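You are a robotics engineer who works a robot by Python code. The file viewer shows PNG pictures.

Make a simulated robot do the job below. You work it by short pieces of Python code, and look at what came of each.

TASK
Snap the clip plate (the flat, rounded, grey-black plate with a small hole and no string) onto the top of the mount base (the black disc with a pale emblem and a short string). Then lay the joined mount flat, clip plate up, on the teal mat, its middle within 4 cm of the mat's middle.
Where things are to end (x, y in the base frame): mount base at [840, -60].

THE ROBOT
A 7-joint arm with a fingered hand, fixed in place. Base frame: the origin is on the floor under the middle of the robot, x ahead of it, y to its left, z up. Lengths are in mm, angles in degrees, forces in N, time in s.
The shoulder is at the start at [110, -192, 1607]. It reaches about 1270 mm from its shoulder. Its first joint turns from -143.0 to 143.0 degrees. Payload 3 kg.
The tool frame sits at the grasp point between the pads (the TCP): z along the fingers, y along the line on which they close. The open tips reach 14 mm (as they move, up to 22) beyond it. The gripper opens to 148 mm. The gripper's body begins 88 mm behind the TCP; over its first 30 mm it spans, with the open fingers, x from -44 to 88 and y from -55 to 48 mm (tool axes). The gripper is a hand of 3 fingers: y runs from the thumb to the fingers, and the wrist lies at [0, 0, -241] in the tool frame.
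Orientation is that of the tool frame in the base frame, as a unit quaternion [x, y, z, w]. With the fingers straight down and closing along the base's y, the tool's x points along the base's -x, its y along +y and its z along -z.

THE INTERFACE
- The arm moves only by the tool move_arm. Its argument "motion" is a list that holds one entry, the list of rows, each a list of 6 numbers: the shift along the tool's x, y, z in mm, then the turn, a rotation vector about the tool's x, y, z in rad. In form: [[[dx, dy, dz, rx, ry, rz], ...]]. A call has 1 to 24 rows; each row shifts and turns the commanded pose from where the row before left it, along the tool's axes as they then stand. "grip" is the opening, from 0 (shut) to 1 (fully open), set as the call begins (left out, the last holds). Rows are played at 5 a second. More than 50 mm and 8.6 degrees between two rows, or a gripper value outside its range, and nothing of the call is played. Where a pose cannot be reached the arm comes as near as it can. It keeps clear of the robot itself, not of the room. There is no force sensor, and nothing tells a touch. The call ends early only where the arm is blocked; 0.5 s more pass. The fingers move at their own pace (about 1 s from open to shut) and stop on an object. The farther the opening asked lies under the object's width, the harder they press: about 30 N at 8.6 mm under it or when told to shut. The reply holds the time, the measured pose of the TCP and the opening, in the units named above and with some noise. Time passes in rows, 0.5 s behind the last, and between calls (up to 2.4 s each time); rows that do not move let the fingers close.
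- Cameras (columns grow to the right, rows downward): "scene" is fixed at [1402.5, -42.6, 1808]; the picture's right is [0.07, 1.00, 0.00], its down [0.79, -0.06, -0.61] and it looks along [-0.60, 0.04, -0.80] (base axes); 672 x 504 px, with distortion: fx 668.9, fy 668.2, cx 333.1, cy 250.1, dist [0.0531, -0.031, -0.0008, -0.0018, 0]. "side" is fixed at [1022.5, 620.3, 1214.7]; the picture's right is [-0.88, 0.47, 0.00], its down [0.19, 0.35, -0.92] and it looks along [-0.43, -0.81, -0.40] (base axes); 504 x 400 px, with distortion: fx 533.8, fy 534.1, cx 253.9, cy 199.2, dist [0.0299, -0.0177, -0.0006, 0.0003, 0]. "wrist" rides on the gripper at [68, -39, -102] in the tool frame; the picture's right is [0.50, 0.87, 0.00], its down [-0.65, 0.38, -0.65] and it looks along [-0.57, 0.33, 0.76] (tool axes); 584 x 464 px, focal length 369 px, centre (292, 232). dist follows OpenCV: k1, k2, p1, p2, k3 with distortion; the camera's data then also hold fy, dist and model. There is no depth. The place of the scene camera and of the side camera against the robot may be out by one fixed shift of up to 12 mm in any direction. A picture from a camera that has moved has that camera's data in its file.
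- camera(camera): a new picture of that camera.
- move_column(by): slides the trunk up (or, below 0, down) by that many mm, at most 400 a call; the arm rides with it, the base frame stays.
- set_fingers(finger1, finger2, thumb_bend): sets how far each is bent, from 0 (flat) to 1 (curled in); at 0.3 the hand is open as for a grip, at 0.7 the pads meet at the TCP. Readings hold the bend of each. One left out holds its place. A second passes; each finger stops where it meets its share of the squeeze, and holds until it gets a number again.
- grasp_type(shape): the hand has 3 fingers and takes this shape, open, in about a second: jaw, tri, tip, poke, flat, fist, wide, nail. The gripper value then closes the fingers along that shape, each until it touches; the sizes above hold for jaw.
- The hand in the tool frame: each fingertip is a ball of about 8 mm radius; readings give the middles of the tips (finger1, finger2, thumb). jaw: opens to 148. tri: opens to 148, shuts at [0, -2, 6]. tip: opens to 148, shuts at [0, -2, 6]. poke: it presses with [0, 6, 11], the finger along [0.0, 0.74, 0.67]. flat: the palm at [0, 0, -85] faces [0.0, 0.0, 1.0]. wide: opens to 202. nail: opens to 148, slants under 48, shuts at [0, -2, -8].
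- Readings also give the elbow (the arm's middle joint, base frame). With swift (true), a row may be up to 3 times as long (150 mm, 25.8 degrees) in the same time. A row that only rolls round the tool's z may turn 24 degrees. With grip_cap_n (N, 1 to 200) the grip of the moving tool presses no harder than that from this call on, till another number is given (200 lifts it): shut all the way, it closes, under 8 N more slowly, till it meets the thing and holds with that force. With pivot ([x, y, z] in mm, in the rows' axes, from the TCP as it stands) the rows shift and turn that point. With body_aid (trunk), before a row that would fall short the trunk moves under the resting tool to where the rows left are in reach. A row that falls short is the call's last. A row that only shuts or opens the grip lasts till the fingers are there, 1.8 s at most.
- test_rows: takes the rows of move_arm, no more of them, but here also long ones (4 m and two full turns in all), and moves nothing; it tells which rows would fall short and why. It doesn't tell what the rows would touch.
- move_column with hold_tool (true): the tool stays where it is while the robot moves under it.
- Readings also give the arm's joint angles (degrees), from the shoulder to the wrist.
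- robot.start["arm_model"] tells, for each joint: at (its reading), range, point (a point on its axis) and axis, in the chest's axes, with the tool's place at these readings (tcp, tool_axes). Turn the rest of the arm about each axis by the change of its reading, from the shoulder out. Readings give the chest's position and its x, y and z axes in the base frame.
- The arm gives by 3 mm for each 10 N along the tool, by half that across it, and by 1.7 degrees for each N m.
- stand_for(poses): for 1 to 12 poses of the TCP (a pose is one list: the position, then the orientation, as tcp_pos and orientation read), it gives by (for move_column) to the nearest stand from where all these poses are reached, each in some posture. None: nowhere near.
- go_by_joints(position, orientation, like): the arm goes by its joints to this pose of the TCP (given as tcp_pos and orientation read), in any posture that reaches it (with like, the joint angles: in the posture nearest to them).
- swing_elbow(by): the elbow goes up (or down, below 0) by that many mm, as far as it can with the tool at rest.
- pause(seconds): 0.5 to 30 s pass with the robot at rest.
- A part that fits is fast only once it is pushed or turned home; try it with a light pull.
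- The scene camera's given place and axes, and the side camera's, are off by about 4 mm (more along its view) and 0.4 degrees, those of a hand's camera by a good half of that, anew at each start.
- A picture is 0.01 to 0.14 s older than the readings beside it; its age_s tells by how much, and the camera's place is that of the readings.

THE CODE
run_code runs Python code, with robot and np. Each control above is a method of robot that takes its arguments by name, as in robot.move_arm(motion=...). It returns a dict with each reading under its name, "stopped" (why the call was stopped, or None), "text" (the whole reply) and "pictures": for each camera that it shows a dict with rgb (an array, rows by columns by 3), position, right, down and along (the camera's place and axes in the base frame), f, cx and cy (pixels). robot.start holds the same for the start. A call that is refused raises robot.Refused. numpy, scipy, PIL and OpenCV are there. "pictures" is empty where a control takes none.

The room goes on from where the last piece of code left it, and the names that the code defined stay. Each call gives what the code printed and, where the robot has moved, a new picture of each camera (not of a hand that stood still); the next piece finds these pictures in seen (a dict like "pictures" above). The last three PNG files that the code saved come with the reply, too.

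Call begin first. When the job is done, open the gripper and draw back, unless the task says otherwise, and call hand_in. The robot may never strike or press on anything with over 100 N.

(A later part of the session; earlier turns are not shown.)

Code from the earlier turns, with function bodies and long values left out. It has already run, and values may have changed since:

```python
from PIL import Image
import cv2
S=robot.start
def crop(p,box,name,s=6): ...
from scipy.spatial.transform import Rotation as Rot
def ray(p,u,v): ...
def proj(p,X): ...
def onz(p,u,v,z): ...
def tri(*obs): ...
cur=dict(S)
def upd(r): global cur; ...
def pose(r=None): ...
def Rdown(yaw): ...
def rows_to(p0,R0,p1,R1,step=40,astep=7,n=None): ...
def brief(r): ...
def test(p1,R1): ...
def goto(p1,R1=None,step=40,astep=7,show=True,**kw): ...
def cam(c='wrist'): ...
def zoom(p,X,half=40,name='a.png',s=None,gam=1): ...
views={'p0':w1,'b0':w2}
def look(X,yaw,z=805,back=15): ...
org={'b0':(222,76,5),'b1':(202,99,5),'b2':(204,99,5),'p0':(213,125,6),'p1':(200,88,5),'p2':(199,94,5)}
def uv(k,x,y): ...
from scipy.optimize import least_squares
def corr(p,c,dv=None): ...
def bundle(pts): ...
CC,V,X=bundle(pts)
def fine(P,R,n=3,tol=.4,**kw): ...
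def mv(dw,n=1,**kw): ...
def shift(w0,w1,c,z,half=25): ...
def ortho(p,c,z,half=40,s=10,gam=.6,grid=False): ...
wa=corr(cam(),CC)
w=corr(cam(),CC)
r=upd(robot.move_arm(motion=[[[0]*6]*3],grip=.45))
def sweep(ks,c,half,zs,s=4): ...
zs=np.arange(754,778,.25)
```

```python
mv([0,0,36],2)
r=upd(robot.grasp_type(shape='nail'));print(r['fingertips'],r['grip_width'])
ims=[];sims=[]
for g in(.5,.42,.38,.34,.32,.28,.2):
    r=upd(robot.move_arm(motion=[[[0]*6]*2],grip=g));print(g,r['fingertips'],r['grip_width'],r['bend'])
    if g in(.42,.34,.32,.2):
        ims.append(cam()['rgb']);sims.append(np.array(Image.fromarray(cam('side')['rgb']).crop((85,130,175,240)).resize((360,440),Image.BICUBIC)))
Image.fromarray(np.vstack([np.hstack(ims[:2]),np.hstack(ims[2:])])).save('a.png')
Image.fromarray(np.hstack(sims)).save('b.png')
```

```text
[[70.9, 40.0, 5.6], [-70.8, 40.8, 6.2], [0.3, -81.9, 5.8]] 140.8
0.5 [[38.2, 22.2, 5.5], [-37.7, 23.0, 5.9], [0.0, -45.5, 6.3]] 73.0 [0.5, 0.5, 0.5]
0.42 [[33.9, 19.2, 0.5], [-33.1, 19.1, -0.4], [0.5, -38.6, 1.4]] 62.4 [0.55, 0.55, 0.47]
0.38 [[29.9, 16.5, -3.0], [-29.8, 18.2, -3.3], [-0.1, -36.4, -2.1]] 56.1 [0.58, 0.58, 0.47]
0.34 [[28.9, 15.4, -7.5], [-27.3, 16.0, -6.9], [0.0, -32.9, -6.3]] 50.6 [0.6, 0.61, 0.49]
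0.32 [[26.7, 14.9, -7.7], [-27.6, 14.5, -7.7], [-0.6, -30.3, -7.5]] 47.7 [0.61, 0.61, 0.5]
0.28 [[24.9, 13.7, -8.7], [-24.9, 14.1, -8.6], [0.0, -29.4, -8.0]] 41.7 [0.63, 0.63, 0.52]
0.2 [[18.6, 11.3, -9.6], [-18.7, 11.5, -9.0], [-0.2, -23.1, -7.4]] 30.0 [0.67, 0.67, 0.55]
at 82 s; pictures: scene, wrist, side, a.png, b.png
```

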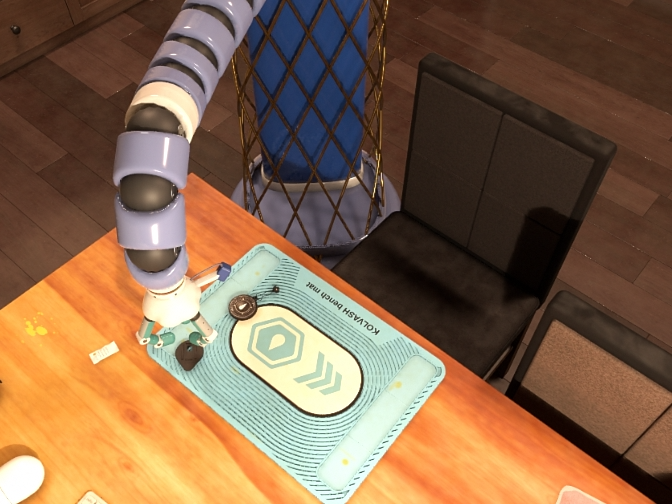

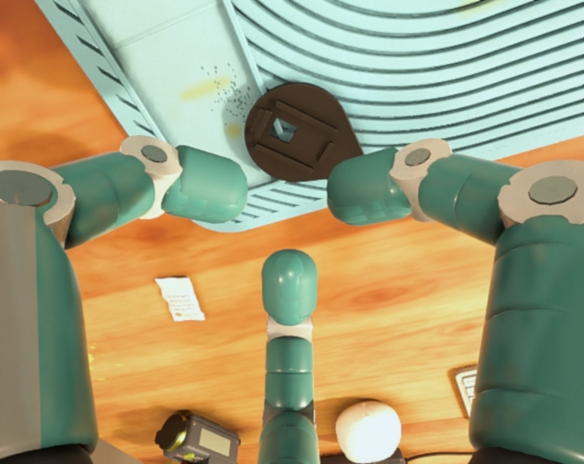

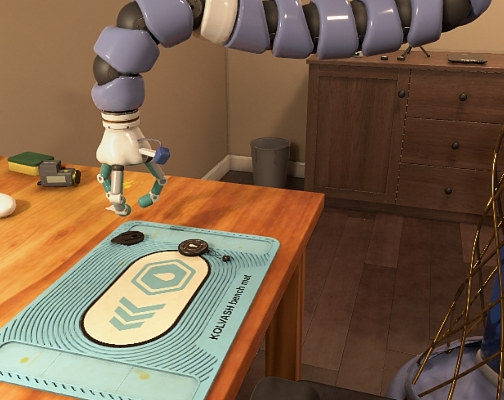

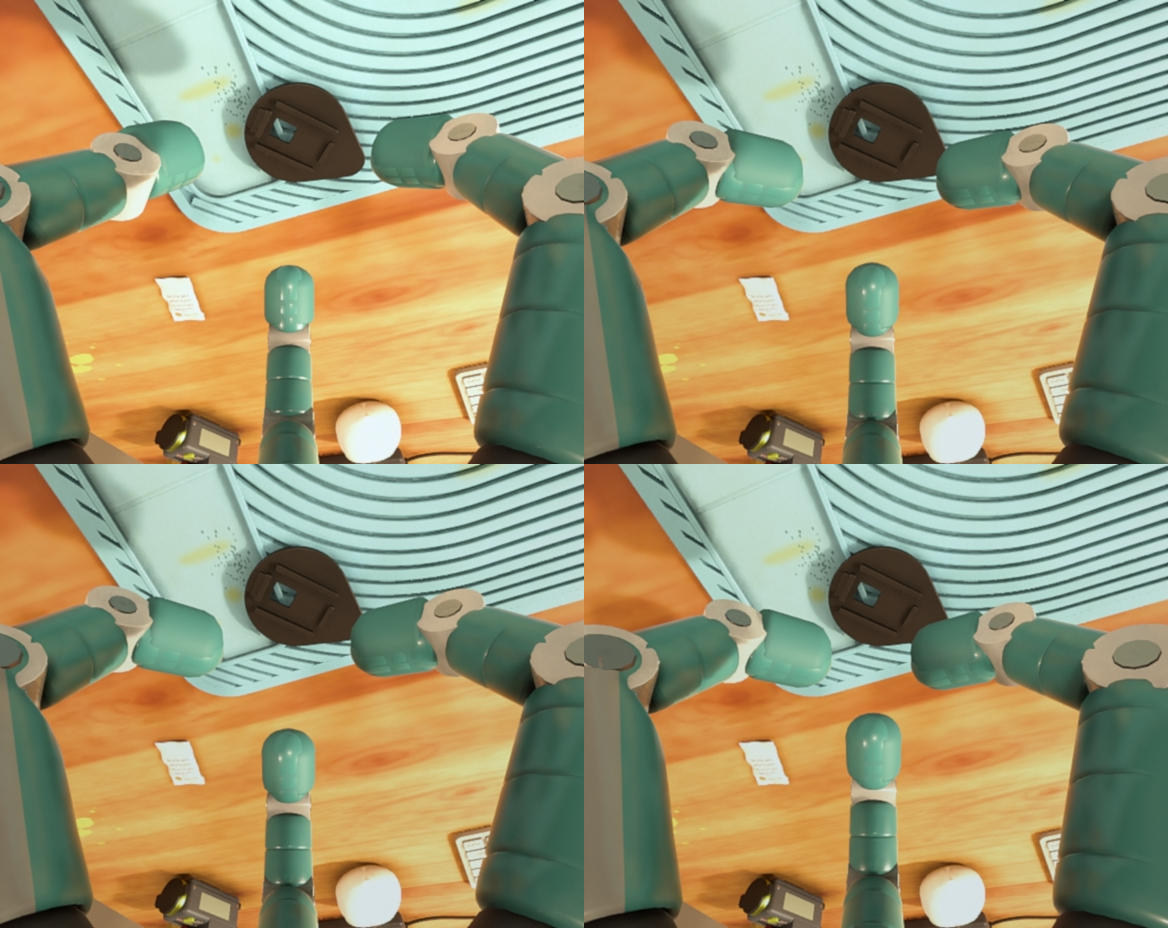

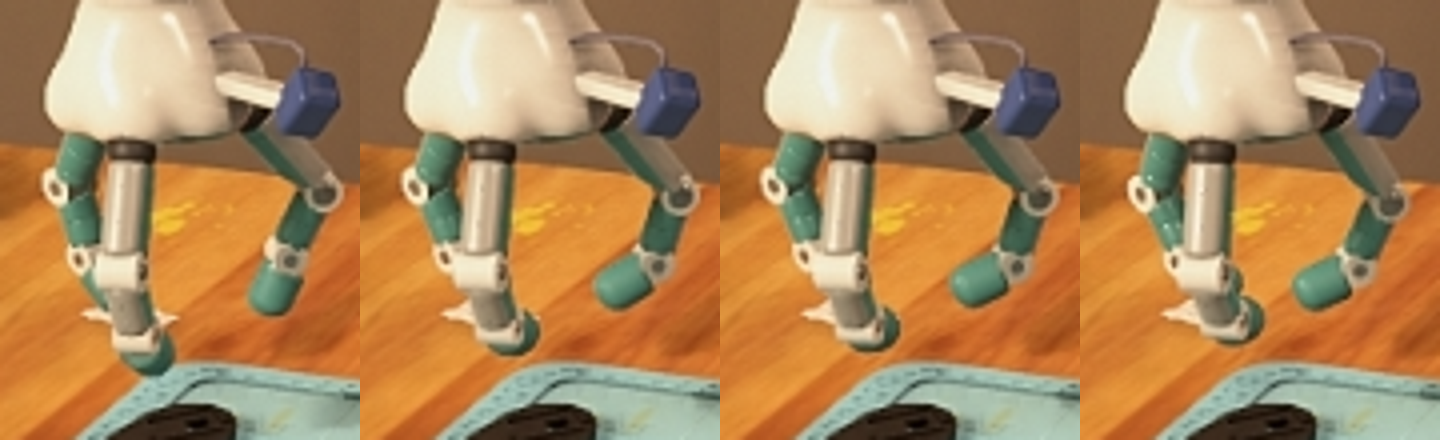

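```python
# nominal camera mount in tool frame
p_,R_=pose(S);w_=S['pictures']['wrist']
CAMP=np.array([68,-39.2,-102.]);CAMM=R_.inv().as_matrix()@np.stack([w_['right'],w_['down'],w_['along']],1)
print(R_.inv().apply(w_['position']-p_),CAMM.T)
a_=np.array([-.5,.8660254,0])*[-1,1,1];al=np.array([-np.cos(np.pi/6)*.653,.5*.653,.7574]);al/=np.linalg.norm(al)
CAMM=np.stack([a_,np.cross(al,a_),al],1);print(CAMM.T)
class T: pass
T.p,T.R=pose();T.res=[]
def play(rows,free=True,**kw):
    r=upd(robot.move_arm(motion=[[[float(x) for x in q] for q in rows]],**kw))
    for q in rows:
        T.p=T.p+T.R.apply(q[:3]);T.R=T.R*Rot.from_rotvec(q[3:])
    p,R=pose(r)
    e=np.r_[p-T.p,np.degrees((R*T.R.inv()).as_rotvec())]
    if free:T.res.append(e)
    if r['stopped'] or np.linalg.norm(e[:3])>5 or 'short' in r['text']:print('!!',e,r['text'])
    return r
def to(P,R=None,step=30,astep=7,free=True,**kw):
    rows=rows_to(T.p,T.R,np.array(P,float),T.R if R is None else R,step,astep)
    for i in range(0,len(rows),24): r=play(rows[i:i+24],free,**kw)
    return r
def by(d,step=30,**kw): return to(T.p+np.array(d,float),None,step,**kw)
def rebase():
    m=np.mean(T.res,0);print('rebase',m,'sd',np.std(T.res,0),len(T.res))
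    T.p=T.p+m[:3];T.R=Rot.from_rotvec(np.radians(m[3:]))*T.R;T.res=[e-m for e in T.res]
def wcam(P=None,R=None):
    w=dict(cam());P=T.p if P is None else np.array(P);R=T.R if R is None else R
    w['position']=P+R.apply(CAMP);w['right'],w['down'],w['along']=(R.as_matrix()@CAMM).T
    return corr(w,CC)
play([[0]*6]*2,grip=.45)
for d in([5,0,-5],[0,5,-5],[-5,0,-5],[0,-5,-5],[3,0,-5],[0,0,-4]):by(d)
rebase();print(T.p,(T.R*Rdown(0).inv()).as_euler('ZYX',degrees=True))
to([828,-249,796],Rdown(-93))
w=wcam()
def outline(c,yaw,z,R=24.75,r=8,L=29.5,n=120):
    th=np.linspace(-np.pi,np.pi,n,endpoint=False);t0=np.arccos((R-r)/L)
    Q=np.array([(L+r*np.cos(t),r*np.sin(t)) if abs(t)<t0 else (R*np.cos(t),R*np.sin(t)) for t in th])
    a=np.radians(yaw);Q=Q@np.array([[np.cos(a),np.sin(a)],[-np.sin(a),np.cos(a)]])+np.array(c[:2])
    return Q
def showplate(w,c,yaw,z,name='a.png',half=50,s=9,extra=[]):
    im=ortho(w,c,z,half,s,grid=True)
    for Q,col in [(outline(c,yaw,z),(255,255,0))]+extra:
        cv2.polylines(im,[np.round(((Q-np.array(c[:2]))[:,::-1]+half)*s).astype(np.int32)],True,col,1)
    Image.fromarray(im).save(name)
showplate(w,[828.5,-249],-3,767.8)
```

```text
[  68.51  -38.61 -102.69] [[ 0.5   0.87 -0.  ]
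 [-0.65  0.38 -0.65]
 [-0.57  0.33  0.76]]
[[ 0.5   0.87  0.  ]
 [-0.66  0.38 -0.65]
 [-0.57  0.33  0.76]]
rebase [-0.36  0.69  0.56  0.01  0.01  0.  ] sd [0.55 0.73 0.34 0.03 0.03 0.  ] 7
[ 827.34 -249.21  797.06] [-92.75   0.02   0.15]
at 89 s; pictures: scene, wrist, side, a.png
```

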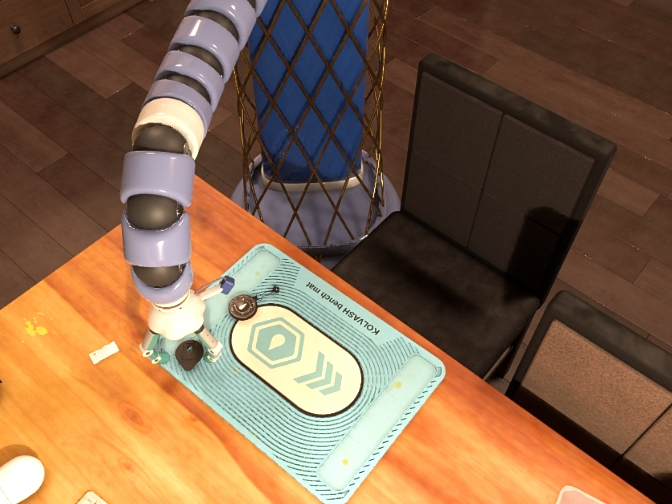

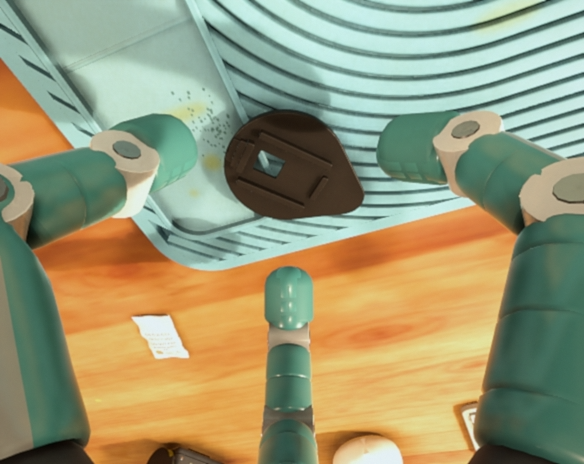

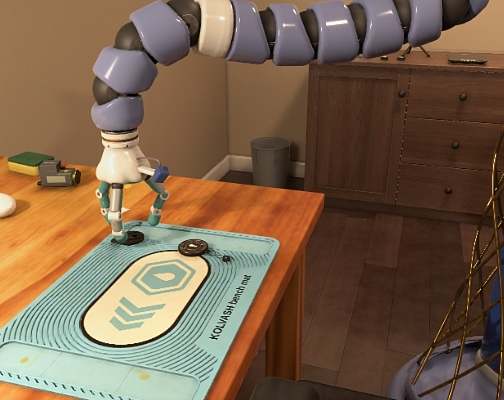

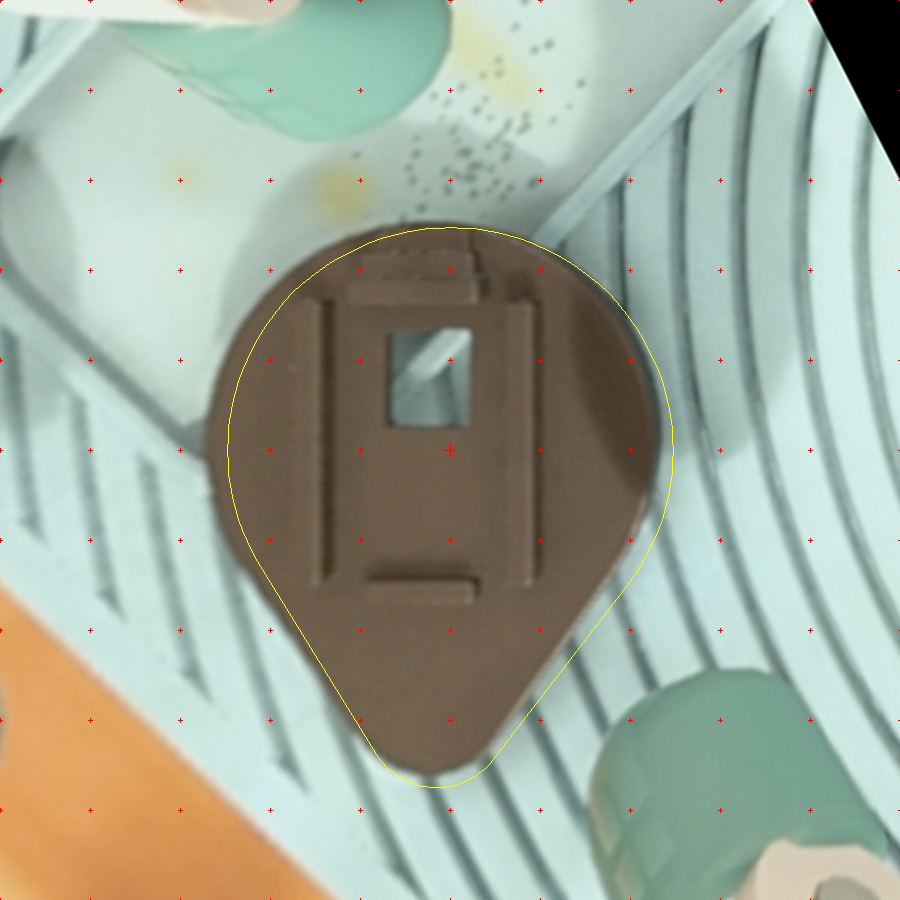

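```python
to([828,-251.3,790],Rdown(-90))
r=play([[0]*6]*3,grip=.365);print(r['fingertips'],r['grip_width'])
r=to([828,-251.3,776],step=7);brief(r)
w=wcam()
def tipsQ(r=None,rad=8):
    r=r or cur;th=np.linspace(0,2*np.pi,30)
    return [((T.p+T.R.apply(t))[:2]+rad*np.stack([np.cos(th),np.sin(th)],1),(0,0,255)) for t in r['fingertips']]
outline.__defaults__=(24.75,8,28.5,120)
showplate(w,[828,-251.3],0,767.8,extra=tipsQ())
```

```text
[[29.7, 17.1, -4.6], [-29.8, 17.0, -5.2], [-0.7, -34.4, -4.4]] 52.9
t 91.7 p [ 827.6 -251.3  777.5] ypr [-90.32   0.     0.  ] w 52.9 stop None j [-36.7, 16.4, 28.3, 8.6, 33.5, -32.4, -7.0]
at 92 s; pictures: scene, wrist, side, a.png
```

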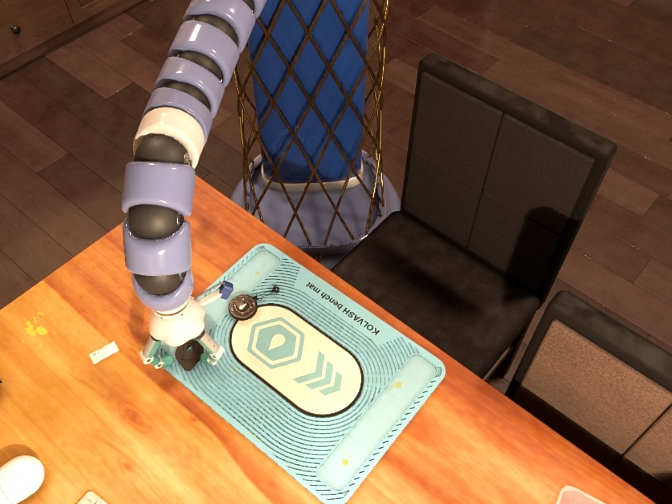

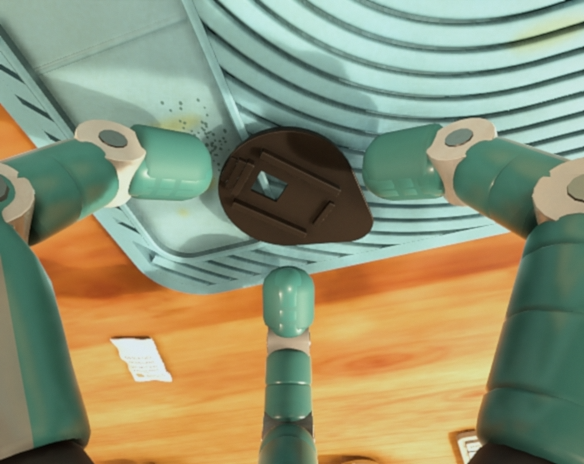

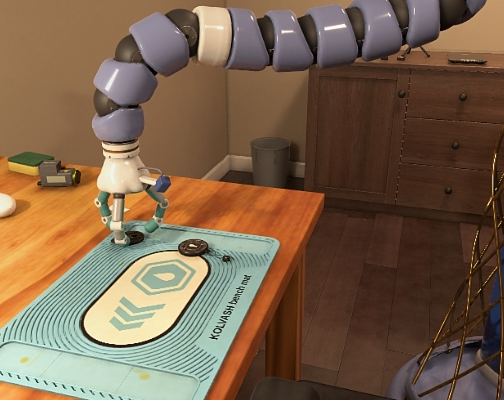

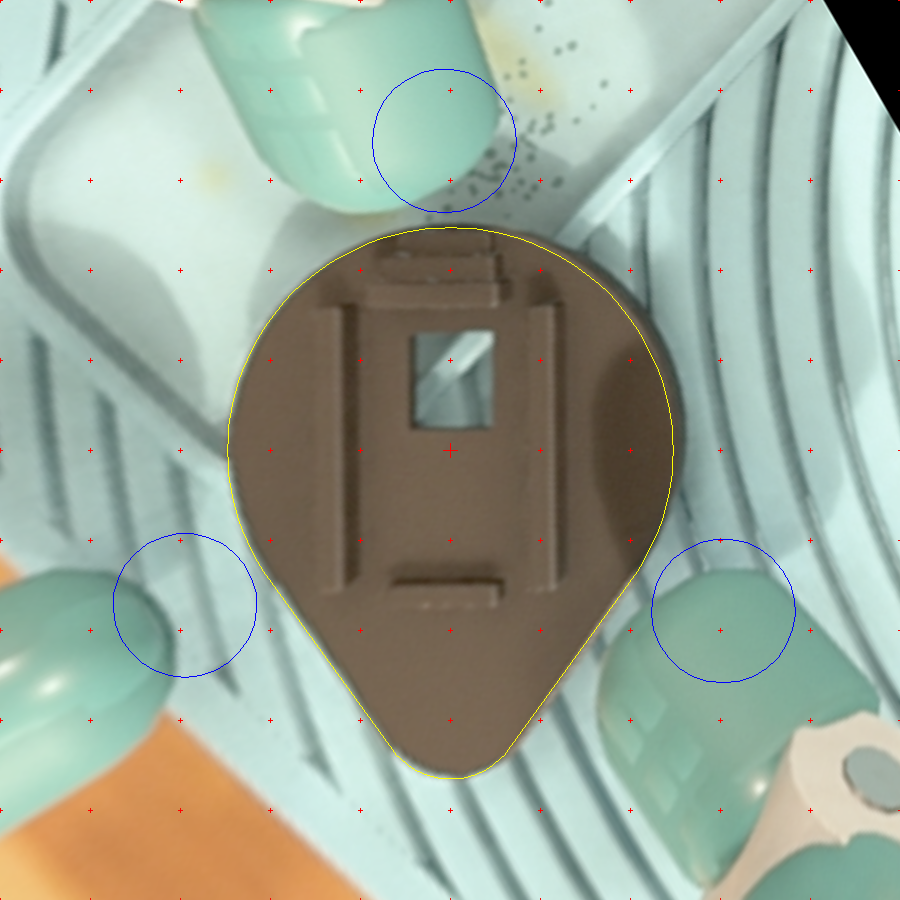

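```python
by([0,.4,0])
wa=wcam()
for z in(773,771,769.5,768,766.5):
    r=to([828,-250.9,z],free=False);w=wcam()
    print(z,r['tcp_pos'],shift(wa,w,[828,-251],767.8,16),r['fingertips'])
zoom(w,[828,-251,765],140,'a.png',gam=.6)
```

```text
773 [828.8, -250.0, 775.0] [-0.36  1.83] [[30.3, 17.8, -4.7], [-29.5, 17.2, -3.8], [-0.7, -34.4, -4.4]]
771 [827.2, -249.5, 772.0] [-1.83  3.41] [[30.3, 17.8, -4.7], [-29.5, 17.2, -3.8], [-0.7, -34.4, -4.4]]
769.5 [827.6, -248.8, 769.3] [-1.94  4.47] [[30.3, 17.8, -4.7], [-29.5, 17.2, -3.8], [-0.7, -34.4, -4.4]]
768 [828.3, -250.4, 768.3] [-2.12  4.76] [[30.2, 17.6, -3.4], [-30.1, 17.2, -5.3], [-0.7, -34.4, -4.4]]
766.5 [827.9, -250.1, 768.1] [-2.59  5.13] [[30.6, 17.5, -5.2], [-31.3, 17.7, -4.4], [-0.7, -34.4, -4.4]]
a.png origin 146 66 scale 3
at 95 s; pictures: scene, wrist, side, a.png
```

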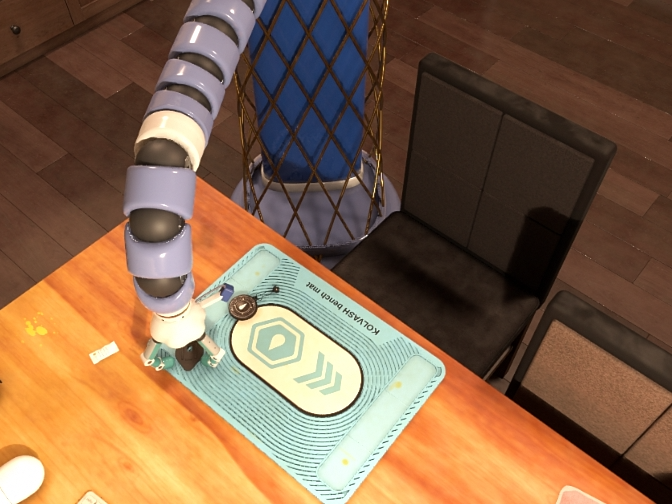

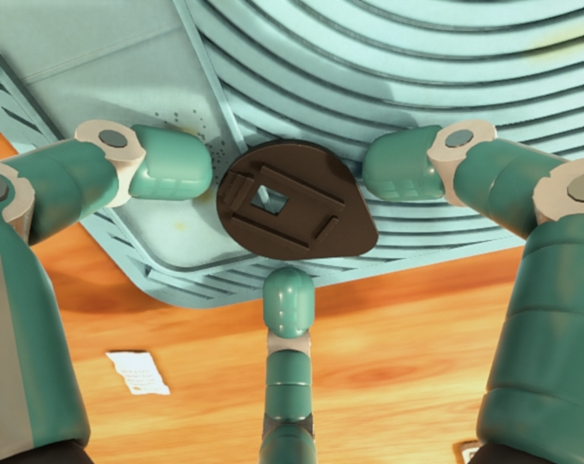

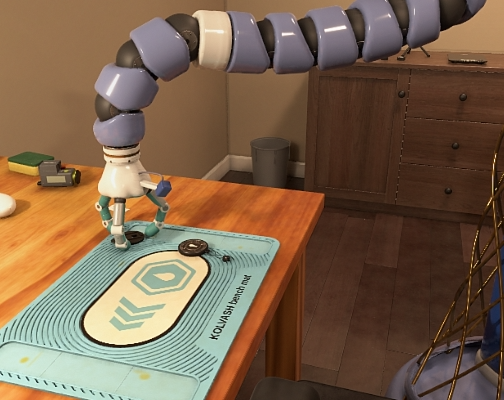

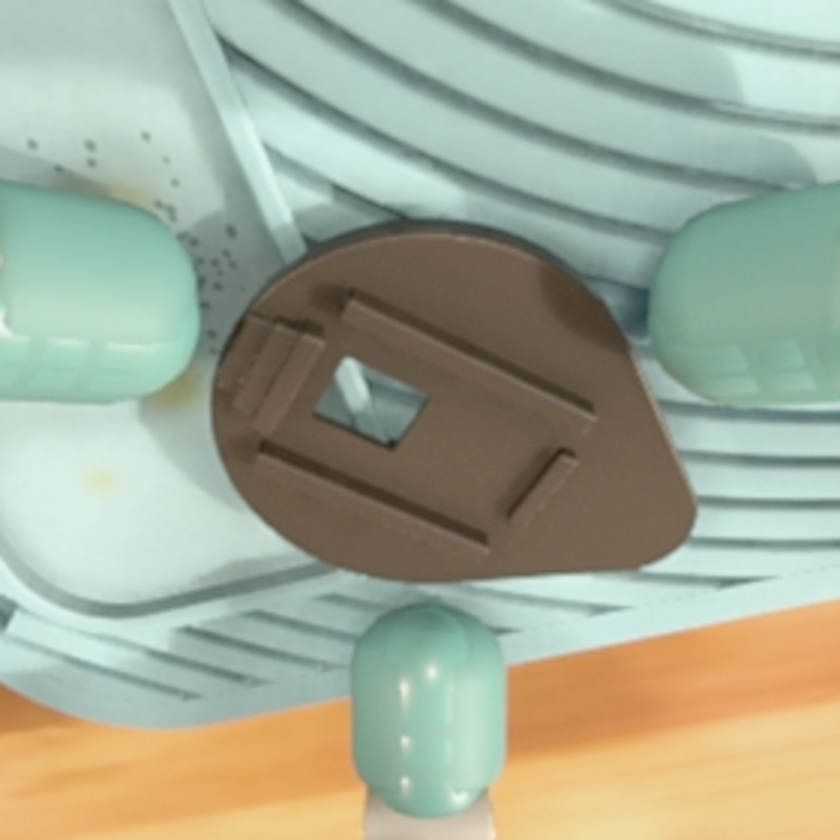

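```python
r=play([[0,0,.7,0,0,0]]*3+[[0]*6]*5,free=False,grip=0,grip_cap_n=5);brief(r);print(r['fingertips'],r['bend'])
w=wcam();w_g=w
zoom(w,[828,-251,765],140,'a.png',gam=.6)
```

```text
t 97.0 p [ 828.5 -250.1  766.8] ypr [-90.32   0.08   0.08] w 41.6 stop None j [-36.3, 16.4, 27.7, 8.3, 32.9, -31.9, -7.3]
[[25.9, 14.4, -7.7], [-24.2, 13.5, -8.5], [-0.4, -29.8, -7.1]] [0.62, 0.63, 0.51]
a.png origin 146 70 scale 3
at 97 s; pictures: scene, wrist, side, a.png
```

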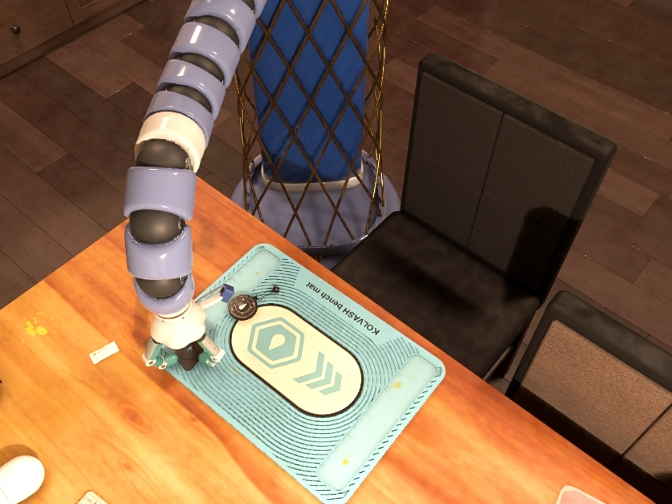

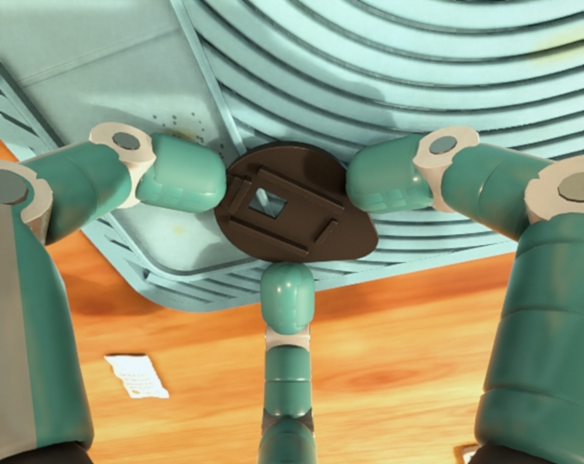

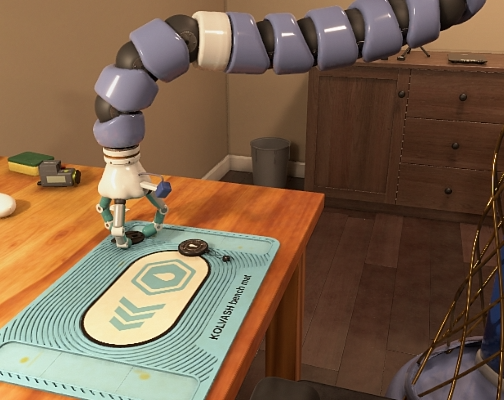

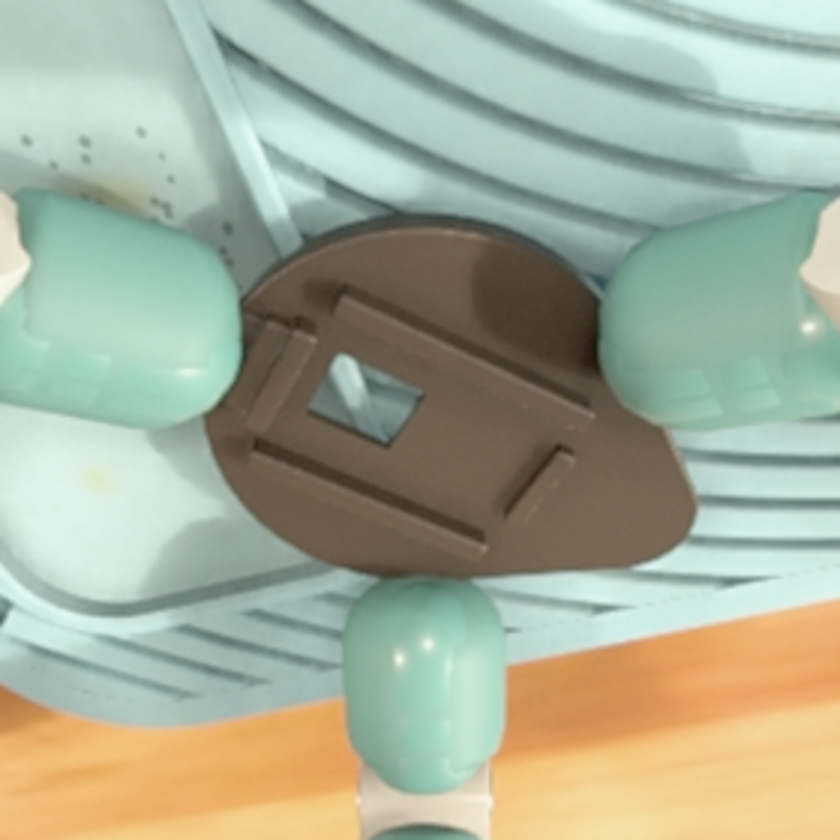

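```python
r=by([0,0,9],step=3,free=False);brief(r);print(r['fingertips'],r['bend'])
w=wcam()
zoom(w,[828,-251,770],140,'a.png',gam=.6)
```

```text
t 98.0 p [ 827.6 -251.1  773.2] ypr [-90.32   0.     0.  ] w 41.0 stop None j [-36.5, 16.3, 28.2, 8.6, 33.6, -32.3, -6.9]
[[25.4, 13.8, -7.3], [-24.2, 13.5, -8.5], [-0.2, -30.9, -7.1]] [0.63, 0.63, 0.51]
a.png origin 146 63 scale 3
at 98 s; pictures: scene, wrist, side, a.png
```

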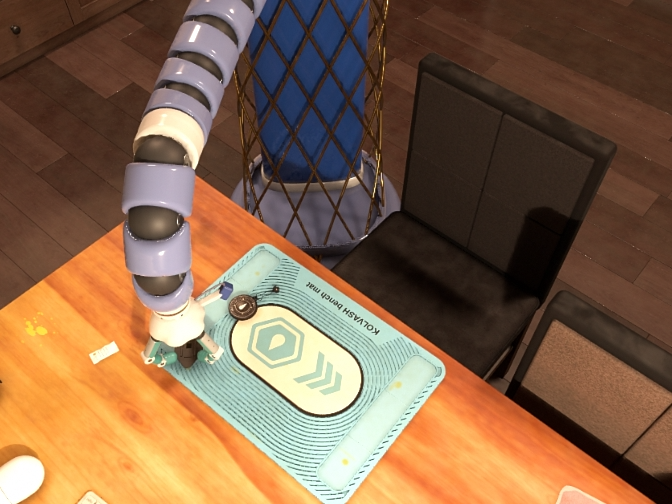

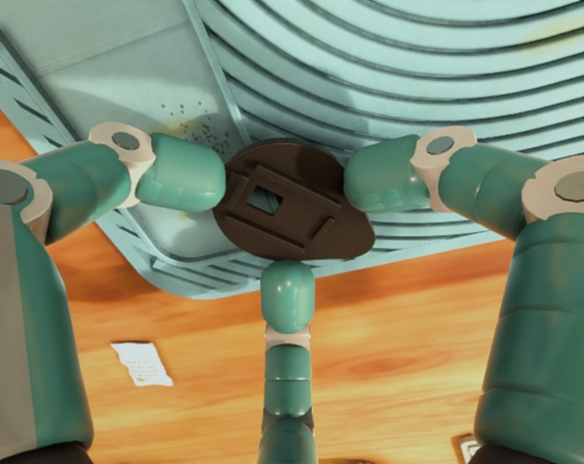

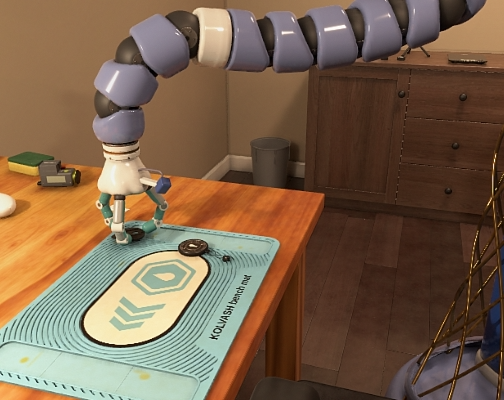

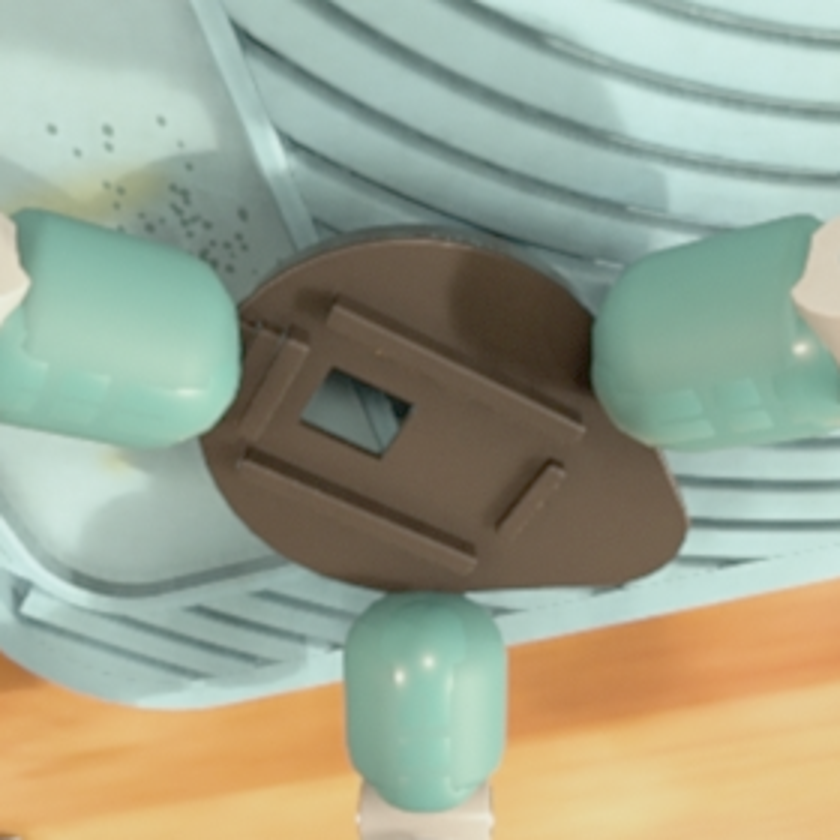

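```python
print(test([775,-190,786],Rdown(38.5)))
r=to([828,-251,786],step=5);print(r['fingertips'])
r=to([795,-215,786],Rdown(-25),step=8,astep=5);print(r['fingertips']);brief(r)
w=wcam()
zoom(w,T.p,140,'a.png',gam=.6)
```

```text
every row is in reach
fingertips at the last pose, as now bent (base frame): [[747.0, -195.0, 794.0], [786.0, -163.0, 794.0], [794.0, -214.0, 793.0]]
[[25.4, 13.8, -7.3], [-24.2, 13.5, -8.5], [-0.2, -30.9, -7.1]]
[[6.1, 3.2, -5.0], [-7.2, 3.2, -5.9], [-0.4, -8.7, -7.7]]
t 102.2 p [ 795.1 -213.3  785.2] ypr [-24.96  -0.14  -0.09] w 0.0 stop None j [-25.2, 12.4, 22.3, 16.0, 35.6, -35.7, -58.7]
a.png origin 146 69 scale 3
at 102 s; pictures: scene, wrist, side, a.png
```

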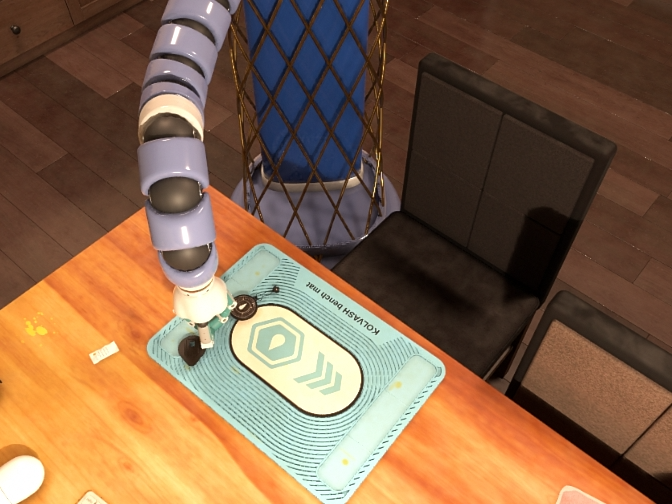

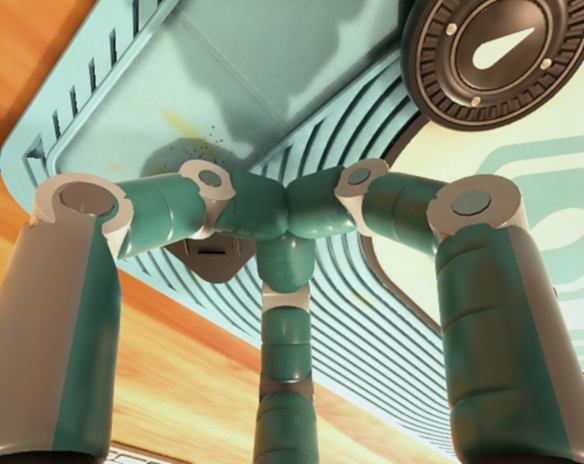

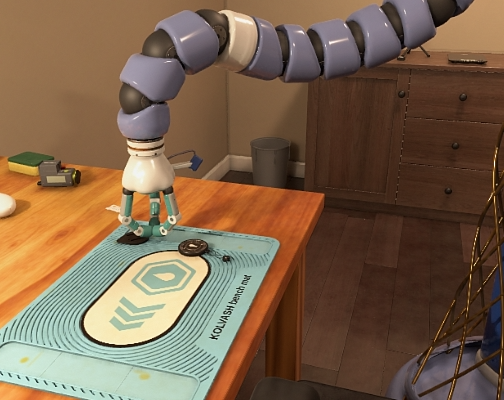

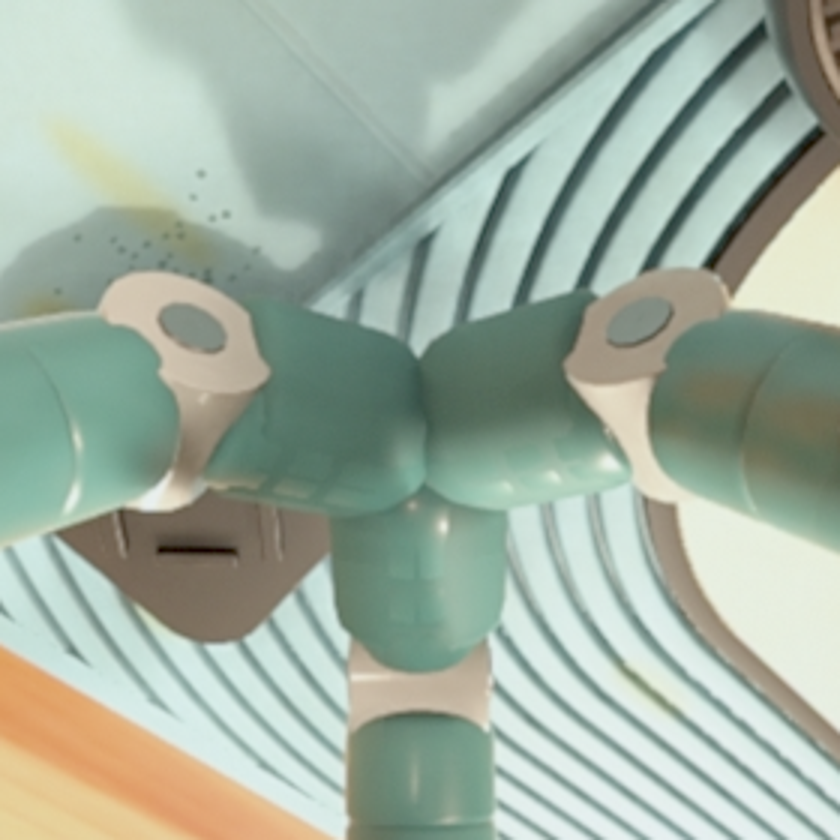

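```python
to([805,-225,800],step=15)
r=play([[0]*6]*3,grip=.5,grip_cap_n=30)
to([827,-249,796],Rdown(-90),astep=8)
rebase()
w=wcam()
showplate(w,[827,-247],0,767.8,half=60,s=8)
```

```text
rebase [-0.26  0.52  0.16 -0.01  0.   -0.07] sd [0.56 0.85 0.57 0.05 0.08 0.17] 17
at 107 s; pictures: scene, wrist, side, a.png
```

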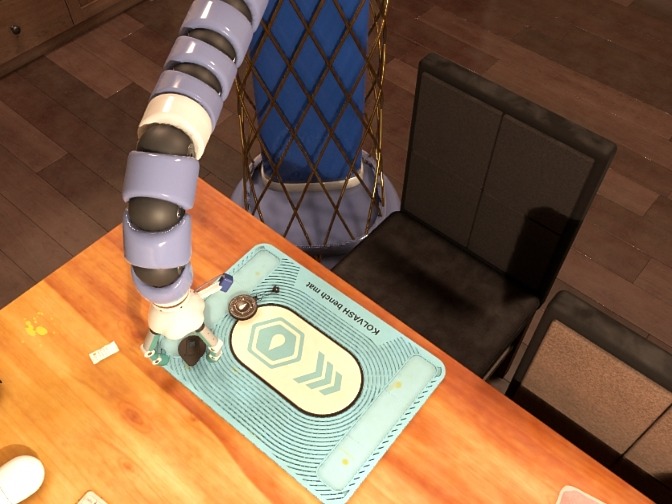

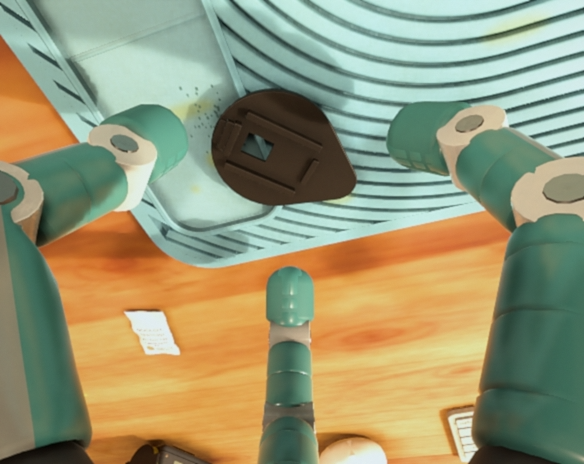

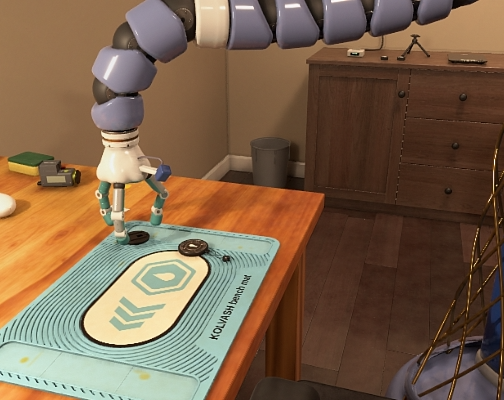

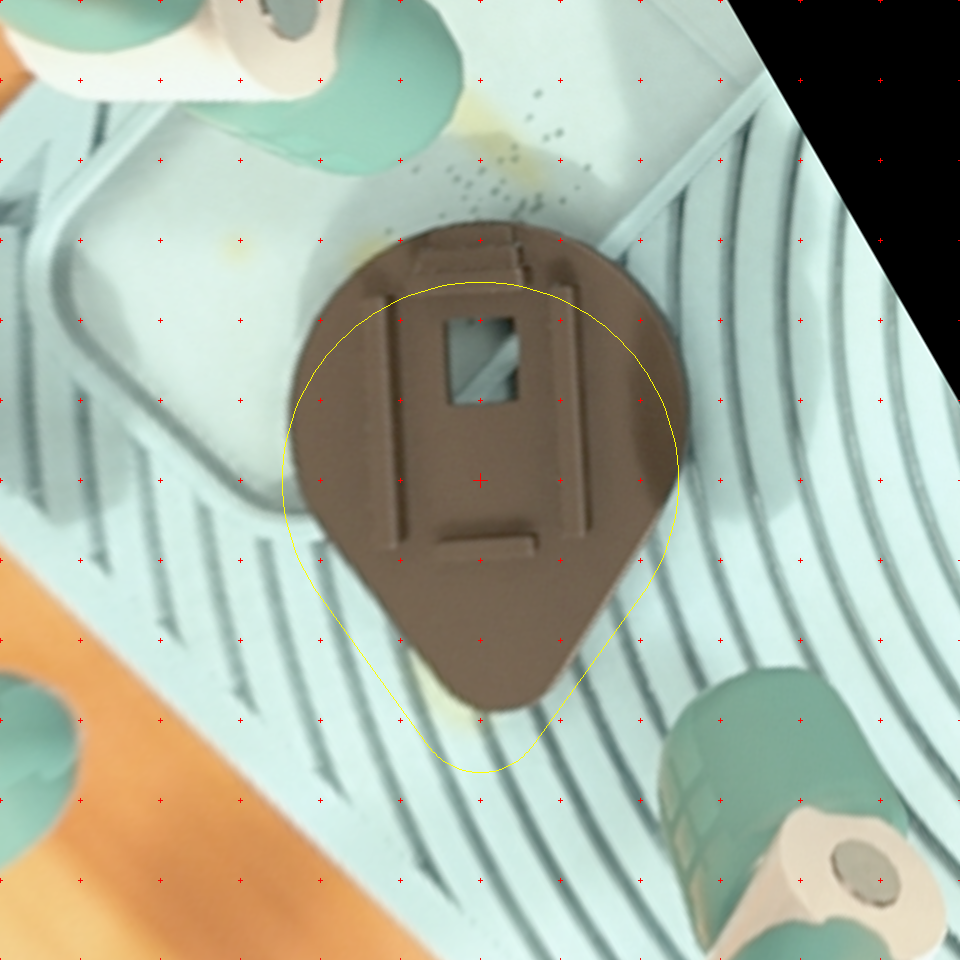

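```python
org['pl']=(246,41,6);V['pl']=views['pl']
pl=views['pl']
for n,(x,y),xw in[('tabtip',(392,648),859.9),('hole back L',(383,408),811),('hole front L',(373,455),821),('back top edge',(440,303),798.6),('back bottom',(440,236),798.6)]:
    o,d=ray(pl,*uv('pl',x,y));print(n,o+d*(xw-o[0])/d[0])
print('h1',tri((V['p2'],*uv('p2',476,457)),(pl,*uv('pl',373,455))))
print('tab',tri((V['p2'],*uv('p2',772,116)),(pl,*uv('pl',392,648))))
Image.fromarray(ortho(V['p1'],[815,-265],763.5,70,7,grid=True)).save('a.png')
Image.fromarray(ortho(V['p2'],[815,-265],763.5,70,7,grid=True)).save('b.png')
```

```text
tabtip [ 859.9  -250.29  768.18]
hole back L [ 811.   -253.86  769.94]
hole front L [ 821.   -254.05  768.51]
back top edge [ 798.6  -250.81  769.07]
back bottom [ 798.6  -250.76  764.31]
h1 (array([ 821.1 , -254.37,  768.6 ]), [0.35, 0.35])
tab (array([ 860.17, -251.07,  768.42]), [0.85, 0.85])
at 107 s; pictures: a.png, b.png
```

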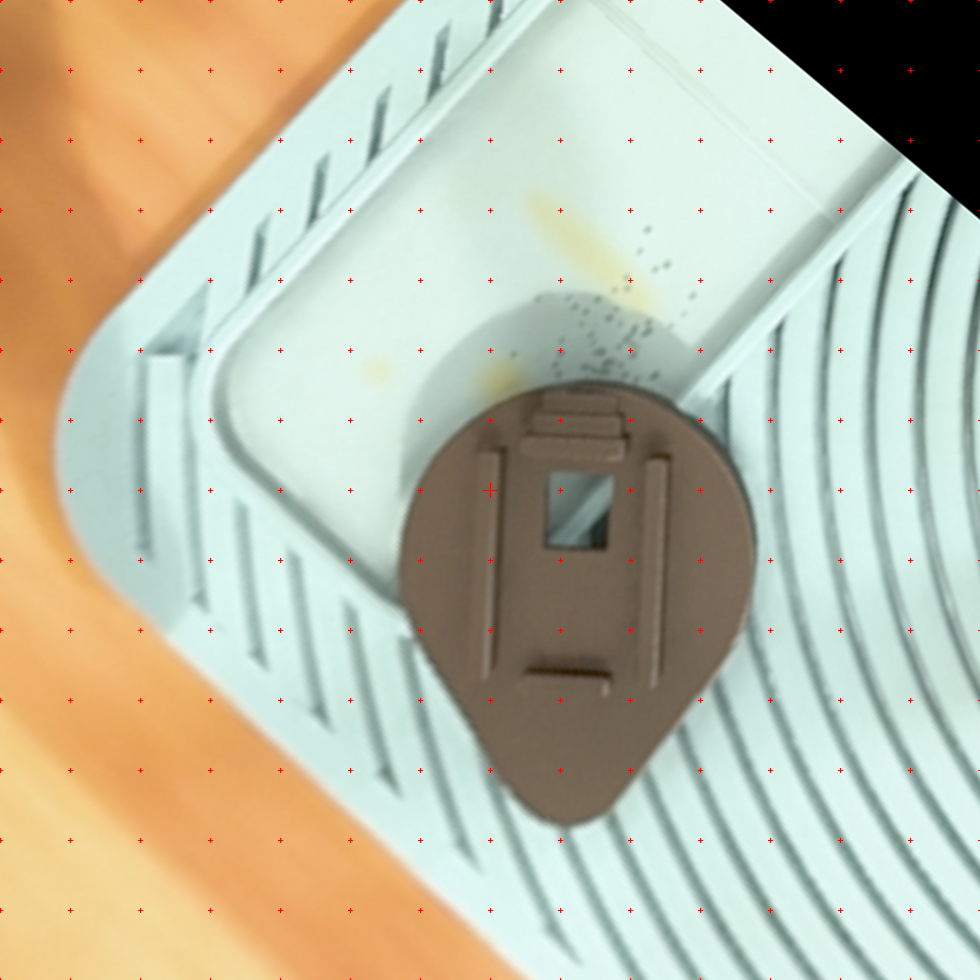

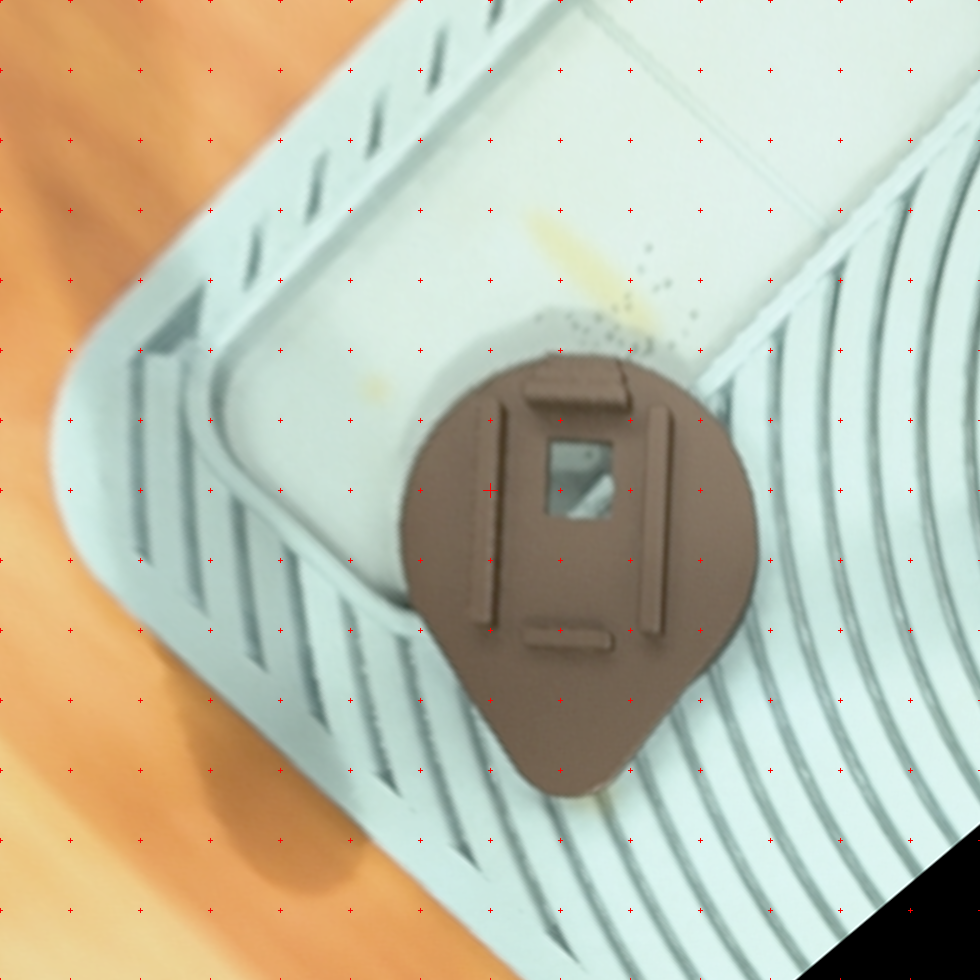

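```python
PC=np.array([819.4,-246.2]);
to([*PC,785],Rdown(-87))
r=play([[0]*6]*3,grip=.355);print(r['fingertips'],r['grip_width'])
r=to([*PC,774],step=6);brief(r)
w=wcam()
def fitplate(w,c,yaw,z,freez=False,verbose=True):
    # fit the outline to the dark/bright edge; the side facing the camera uses the skirt's foot
    g=cv2.GaussianBlur(w['rgb'][...,1].astype(np.float32),(0,0),.7)
    from scipy.ndimage import map_coordinates as mc
    x=np.array([c[0],c[1],yaw,z],float)
    for it,rng in enumerate((4,2,1.2)):
        Q=outline(x[:2],x[2],x[3],n=180);Tn=np.roll(Q,-1,0)-np.roll(Q,1,0);N=np.stack([Tn[:,1],-Tn[:,0]],1);N/=np.linalg.norm(N,axis=1)[:,None]
        ss=np.arange(-rng,rng+.01,.1);E=[];idx=[]
        for i in range(len(Q)):
            v=w['position'][:2]-Q[i];v/=np.linalg.norm(v)
            if N[i]@v>.15:continue
            P=np.c_[Q[i]+ss[:,None]*N[i],np.full(len(ss),x[3])];U=proj(w,P)
            pr=mc(g,[U[:,1],U[:,0]],order=1);d=np.gradient(pr);k=np.argmax(d)
            if d[k]>6 and pr[0]<90 and pr[-1]>140:E.append(U[k]);idx.append(i)
        def res(y):
            zz=y[3] if freez else z
            Qy=outline(y[:2],y[2],zz,n=180)[idx];W=np.array([onz(w,*u,zz)[:2] for u in E])
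            return np.r_[((W-Qy)*N[idx]).sum(1),(y[3]-z)*.01]
        s=least_squares(res,x,loss='soft_l1',f_scale=.3);x=s.x
    if verbose:print('plate',x,len(E),'rms',np.std(s.fun).round(2))
    return x
x=fitplate(w,PC,3,768);fitplate(w,PC,3,768,True)
showplate(w,x[:2],x[2],768,extra=tipsQ())
```

```text
[[29.3, 17.6, -6.2], [-29.5, 16.4, -6.5], [0.1, -34.7, -5.4]] 51.0
t 110.1 p [ 820.2 -246.   773.3] ypr [-87.08  -0.16  -0.17] w 50.6 stop None j [-42.0, 17.2, 29.8, 5.5, 32.3, -30.0, -14.0]
plate [ 820.04 -246.25    3.52  768.  ] 71 rms 0.19
plate [ 818.92 -244.78    2.46  769.6 ] 75 rms 0.12
at 110 s; pictures: scene, wrist, side, a.png
```

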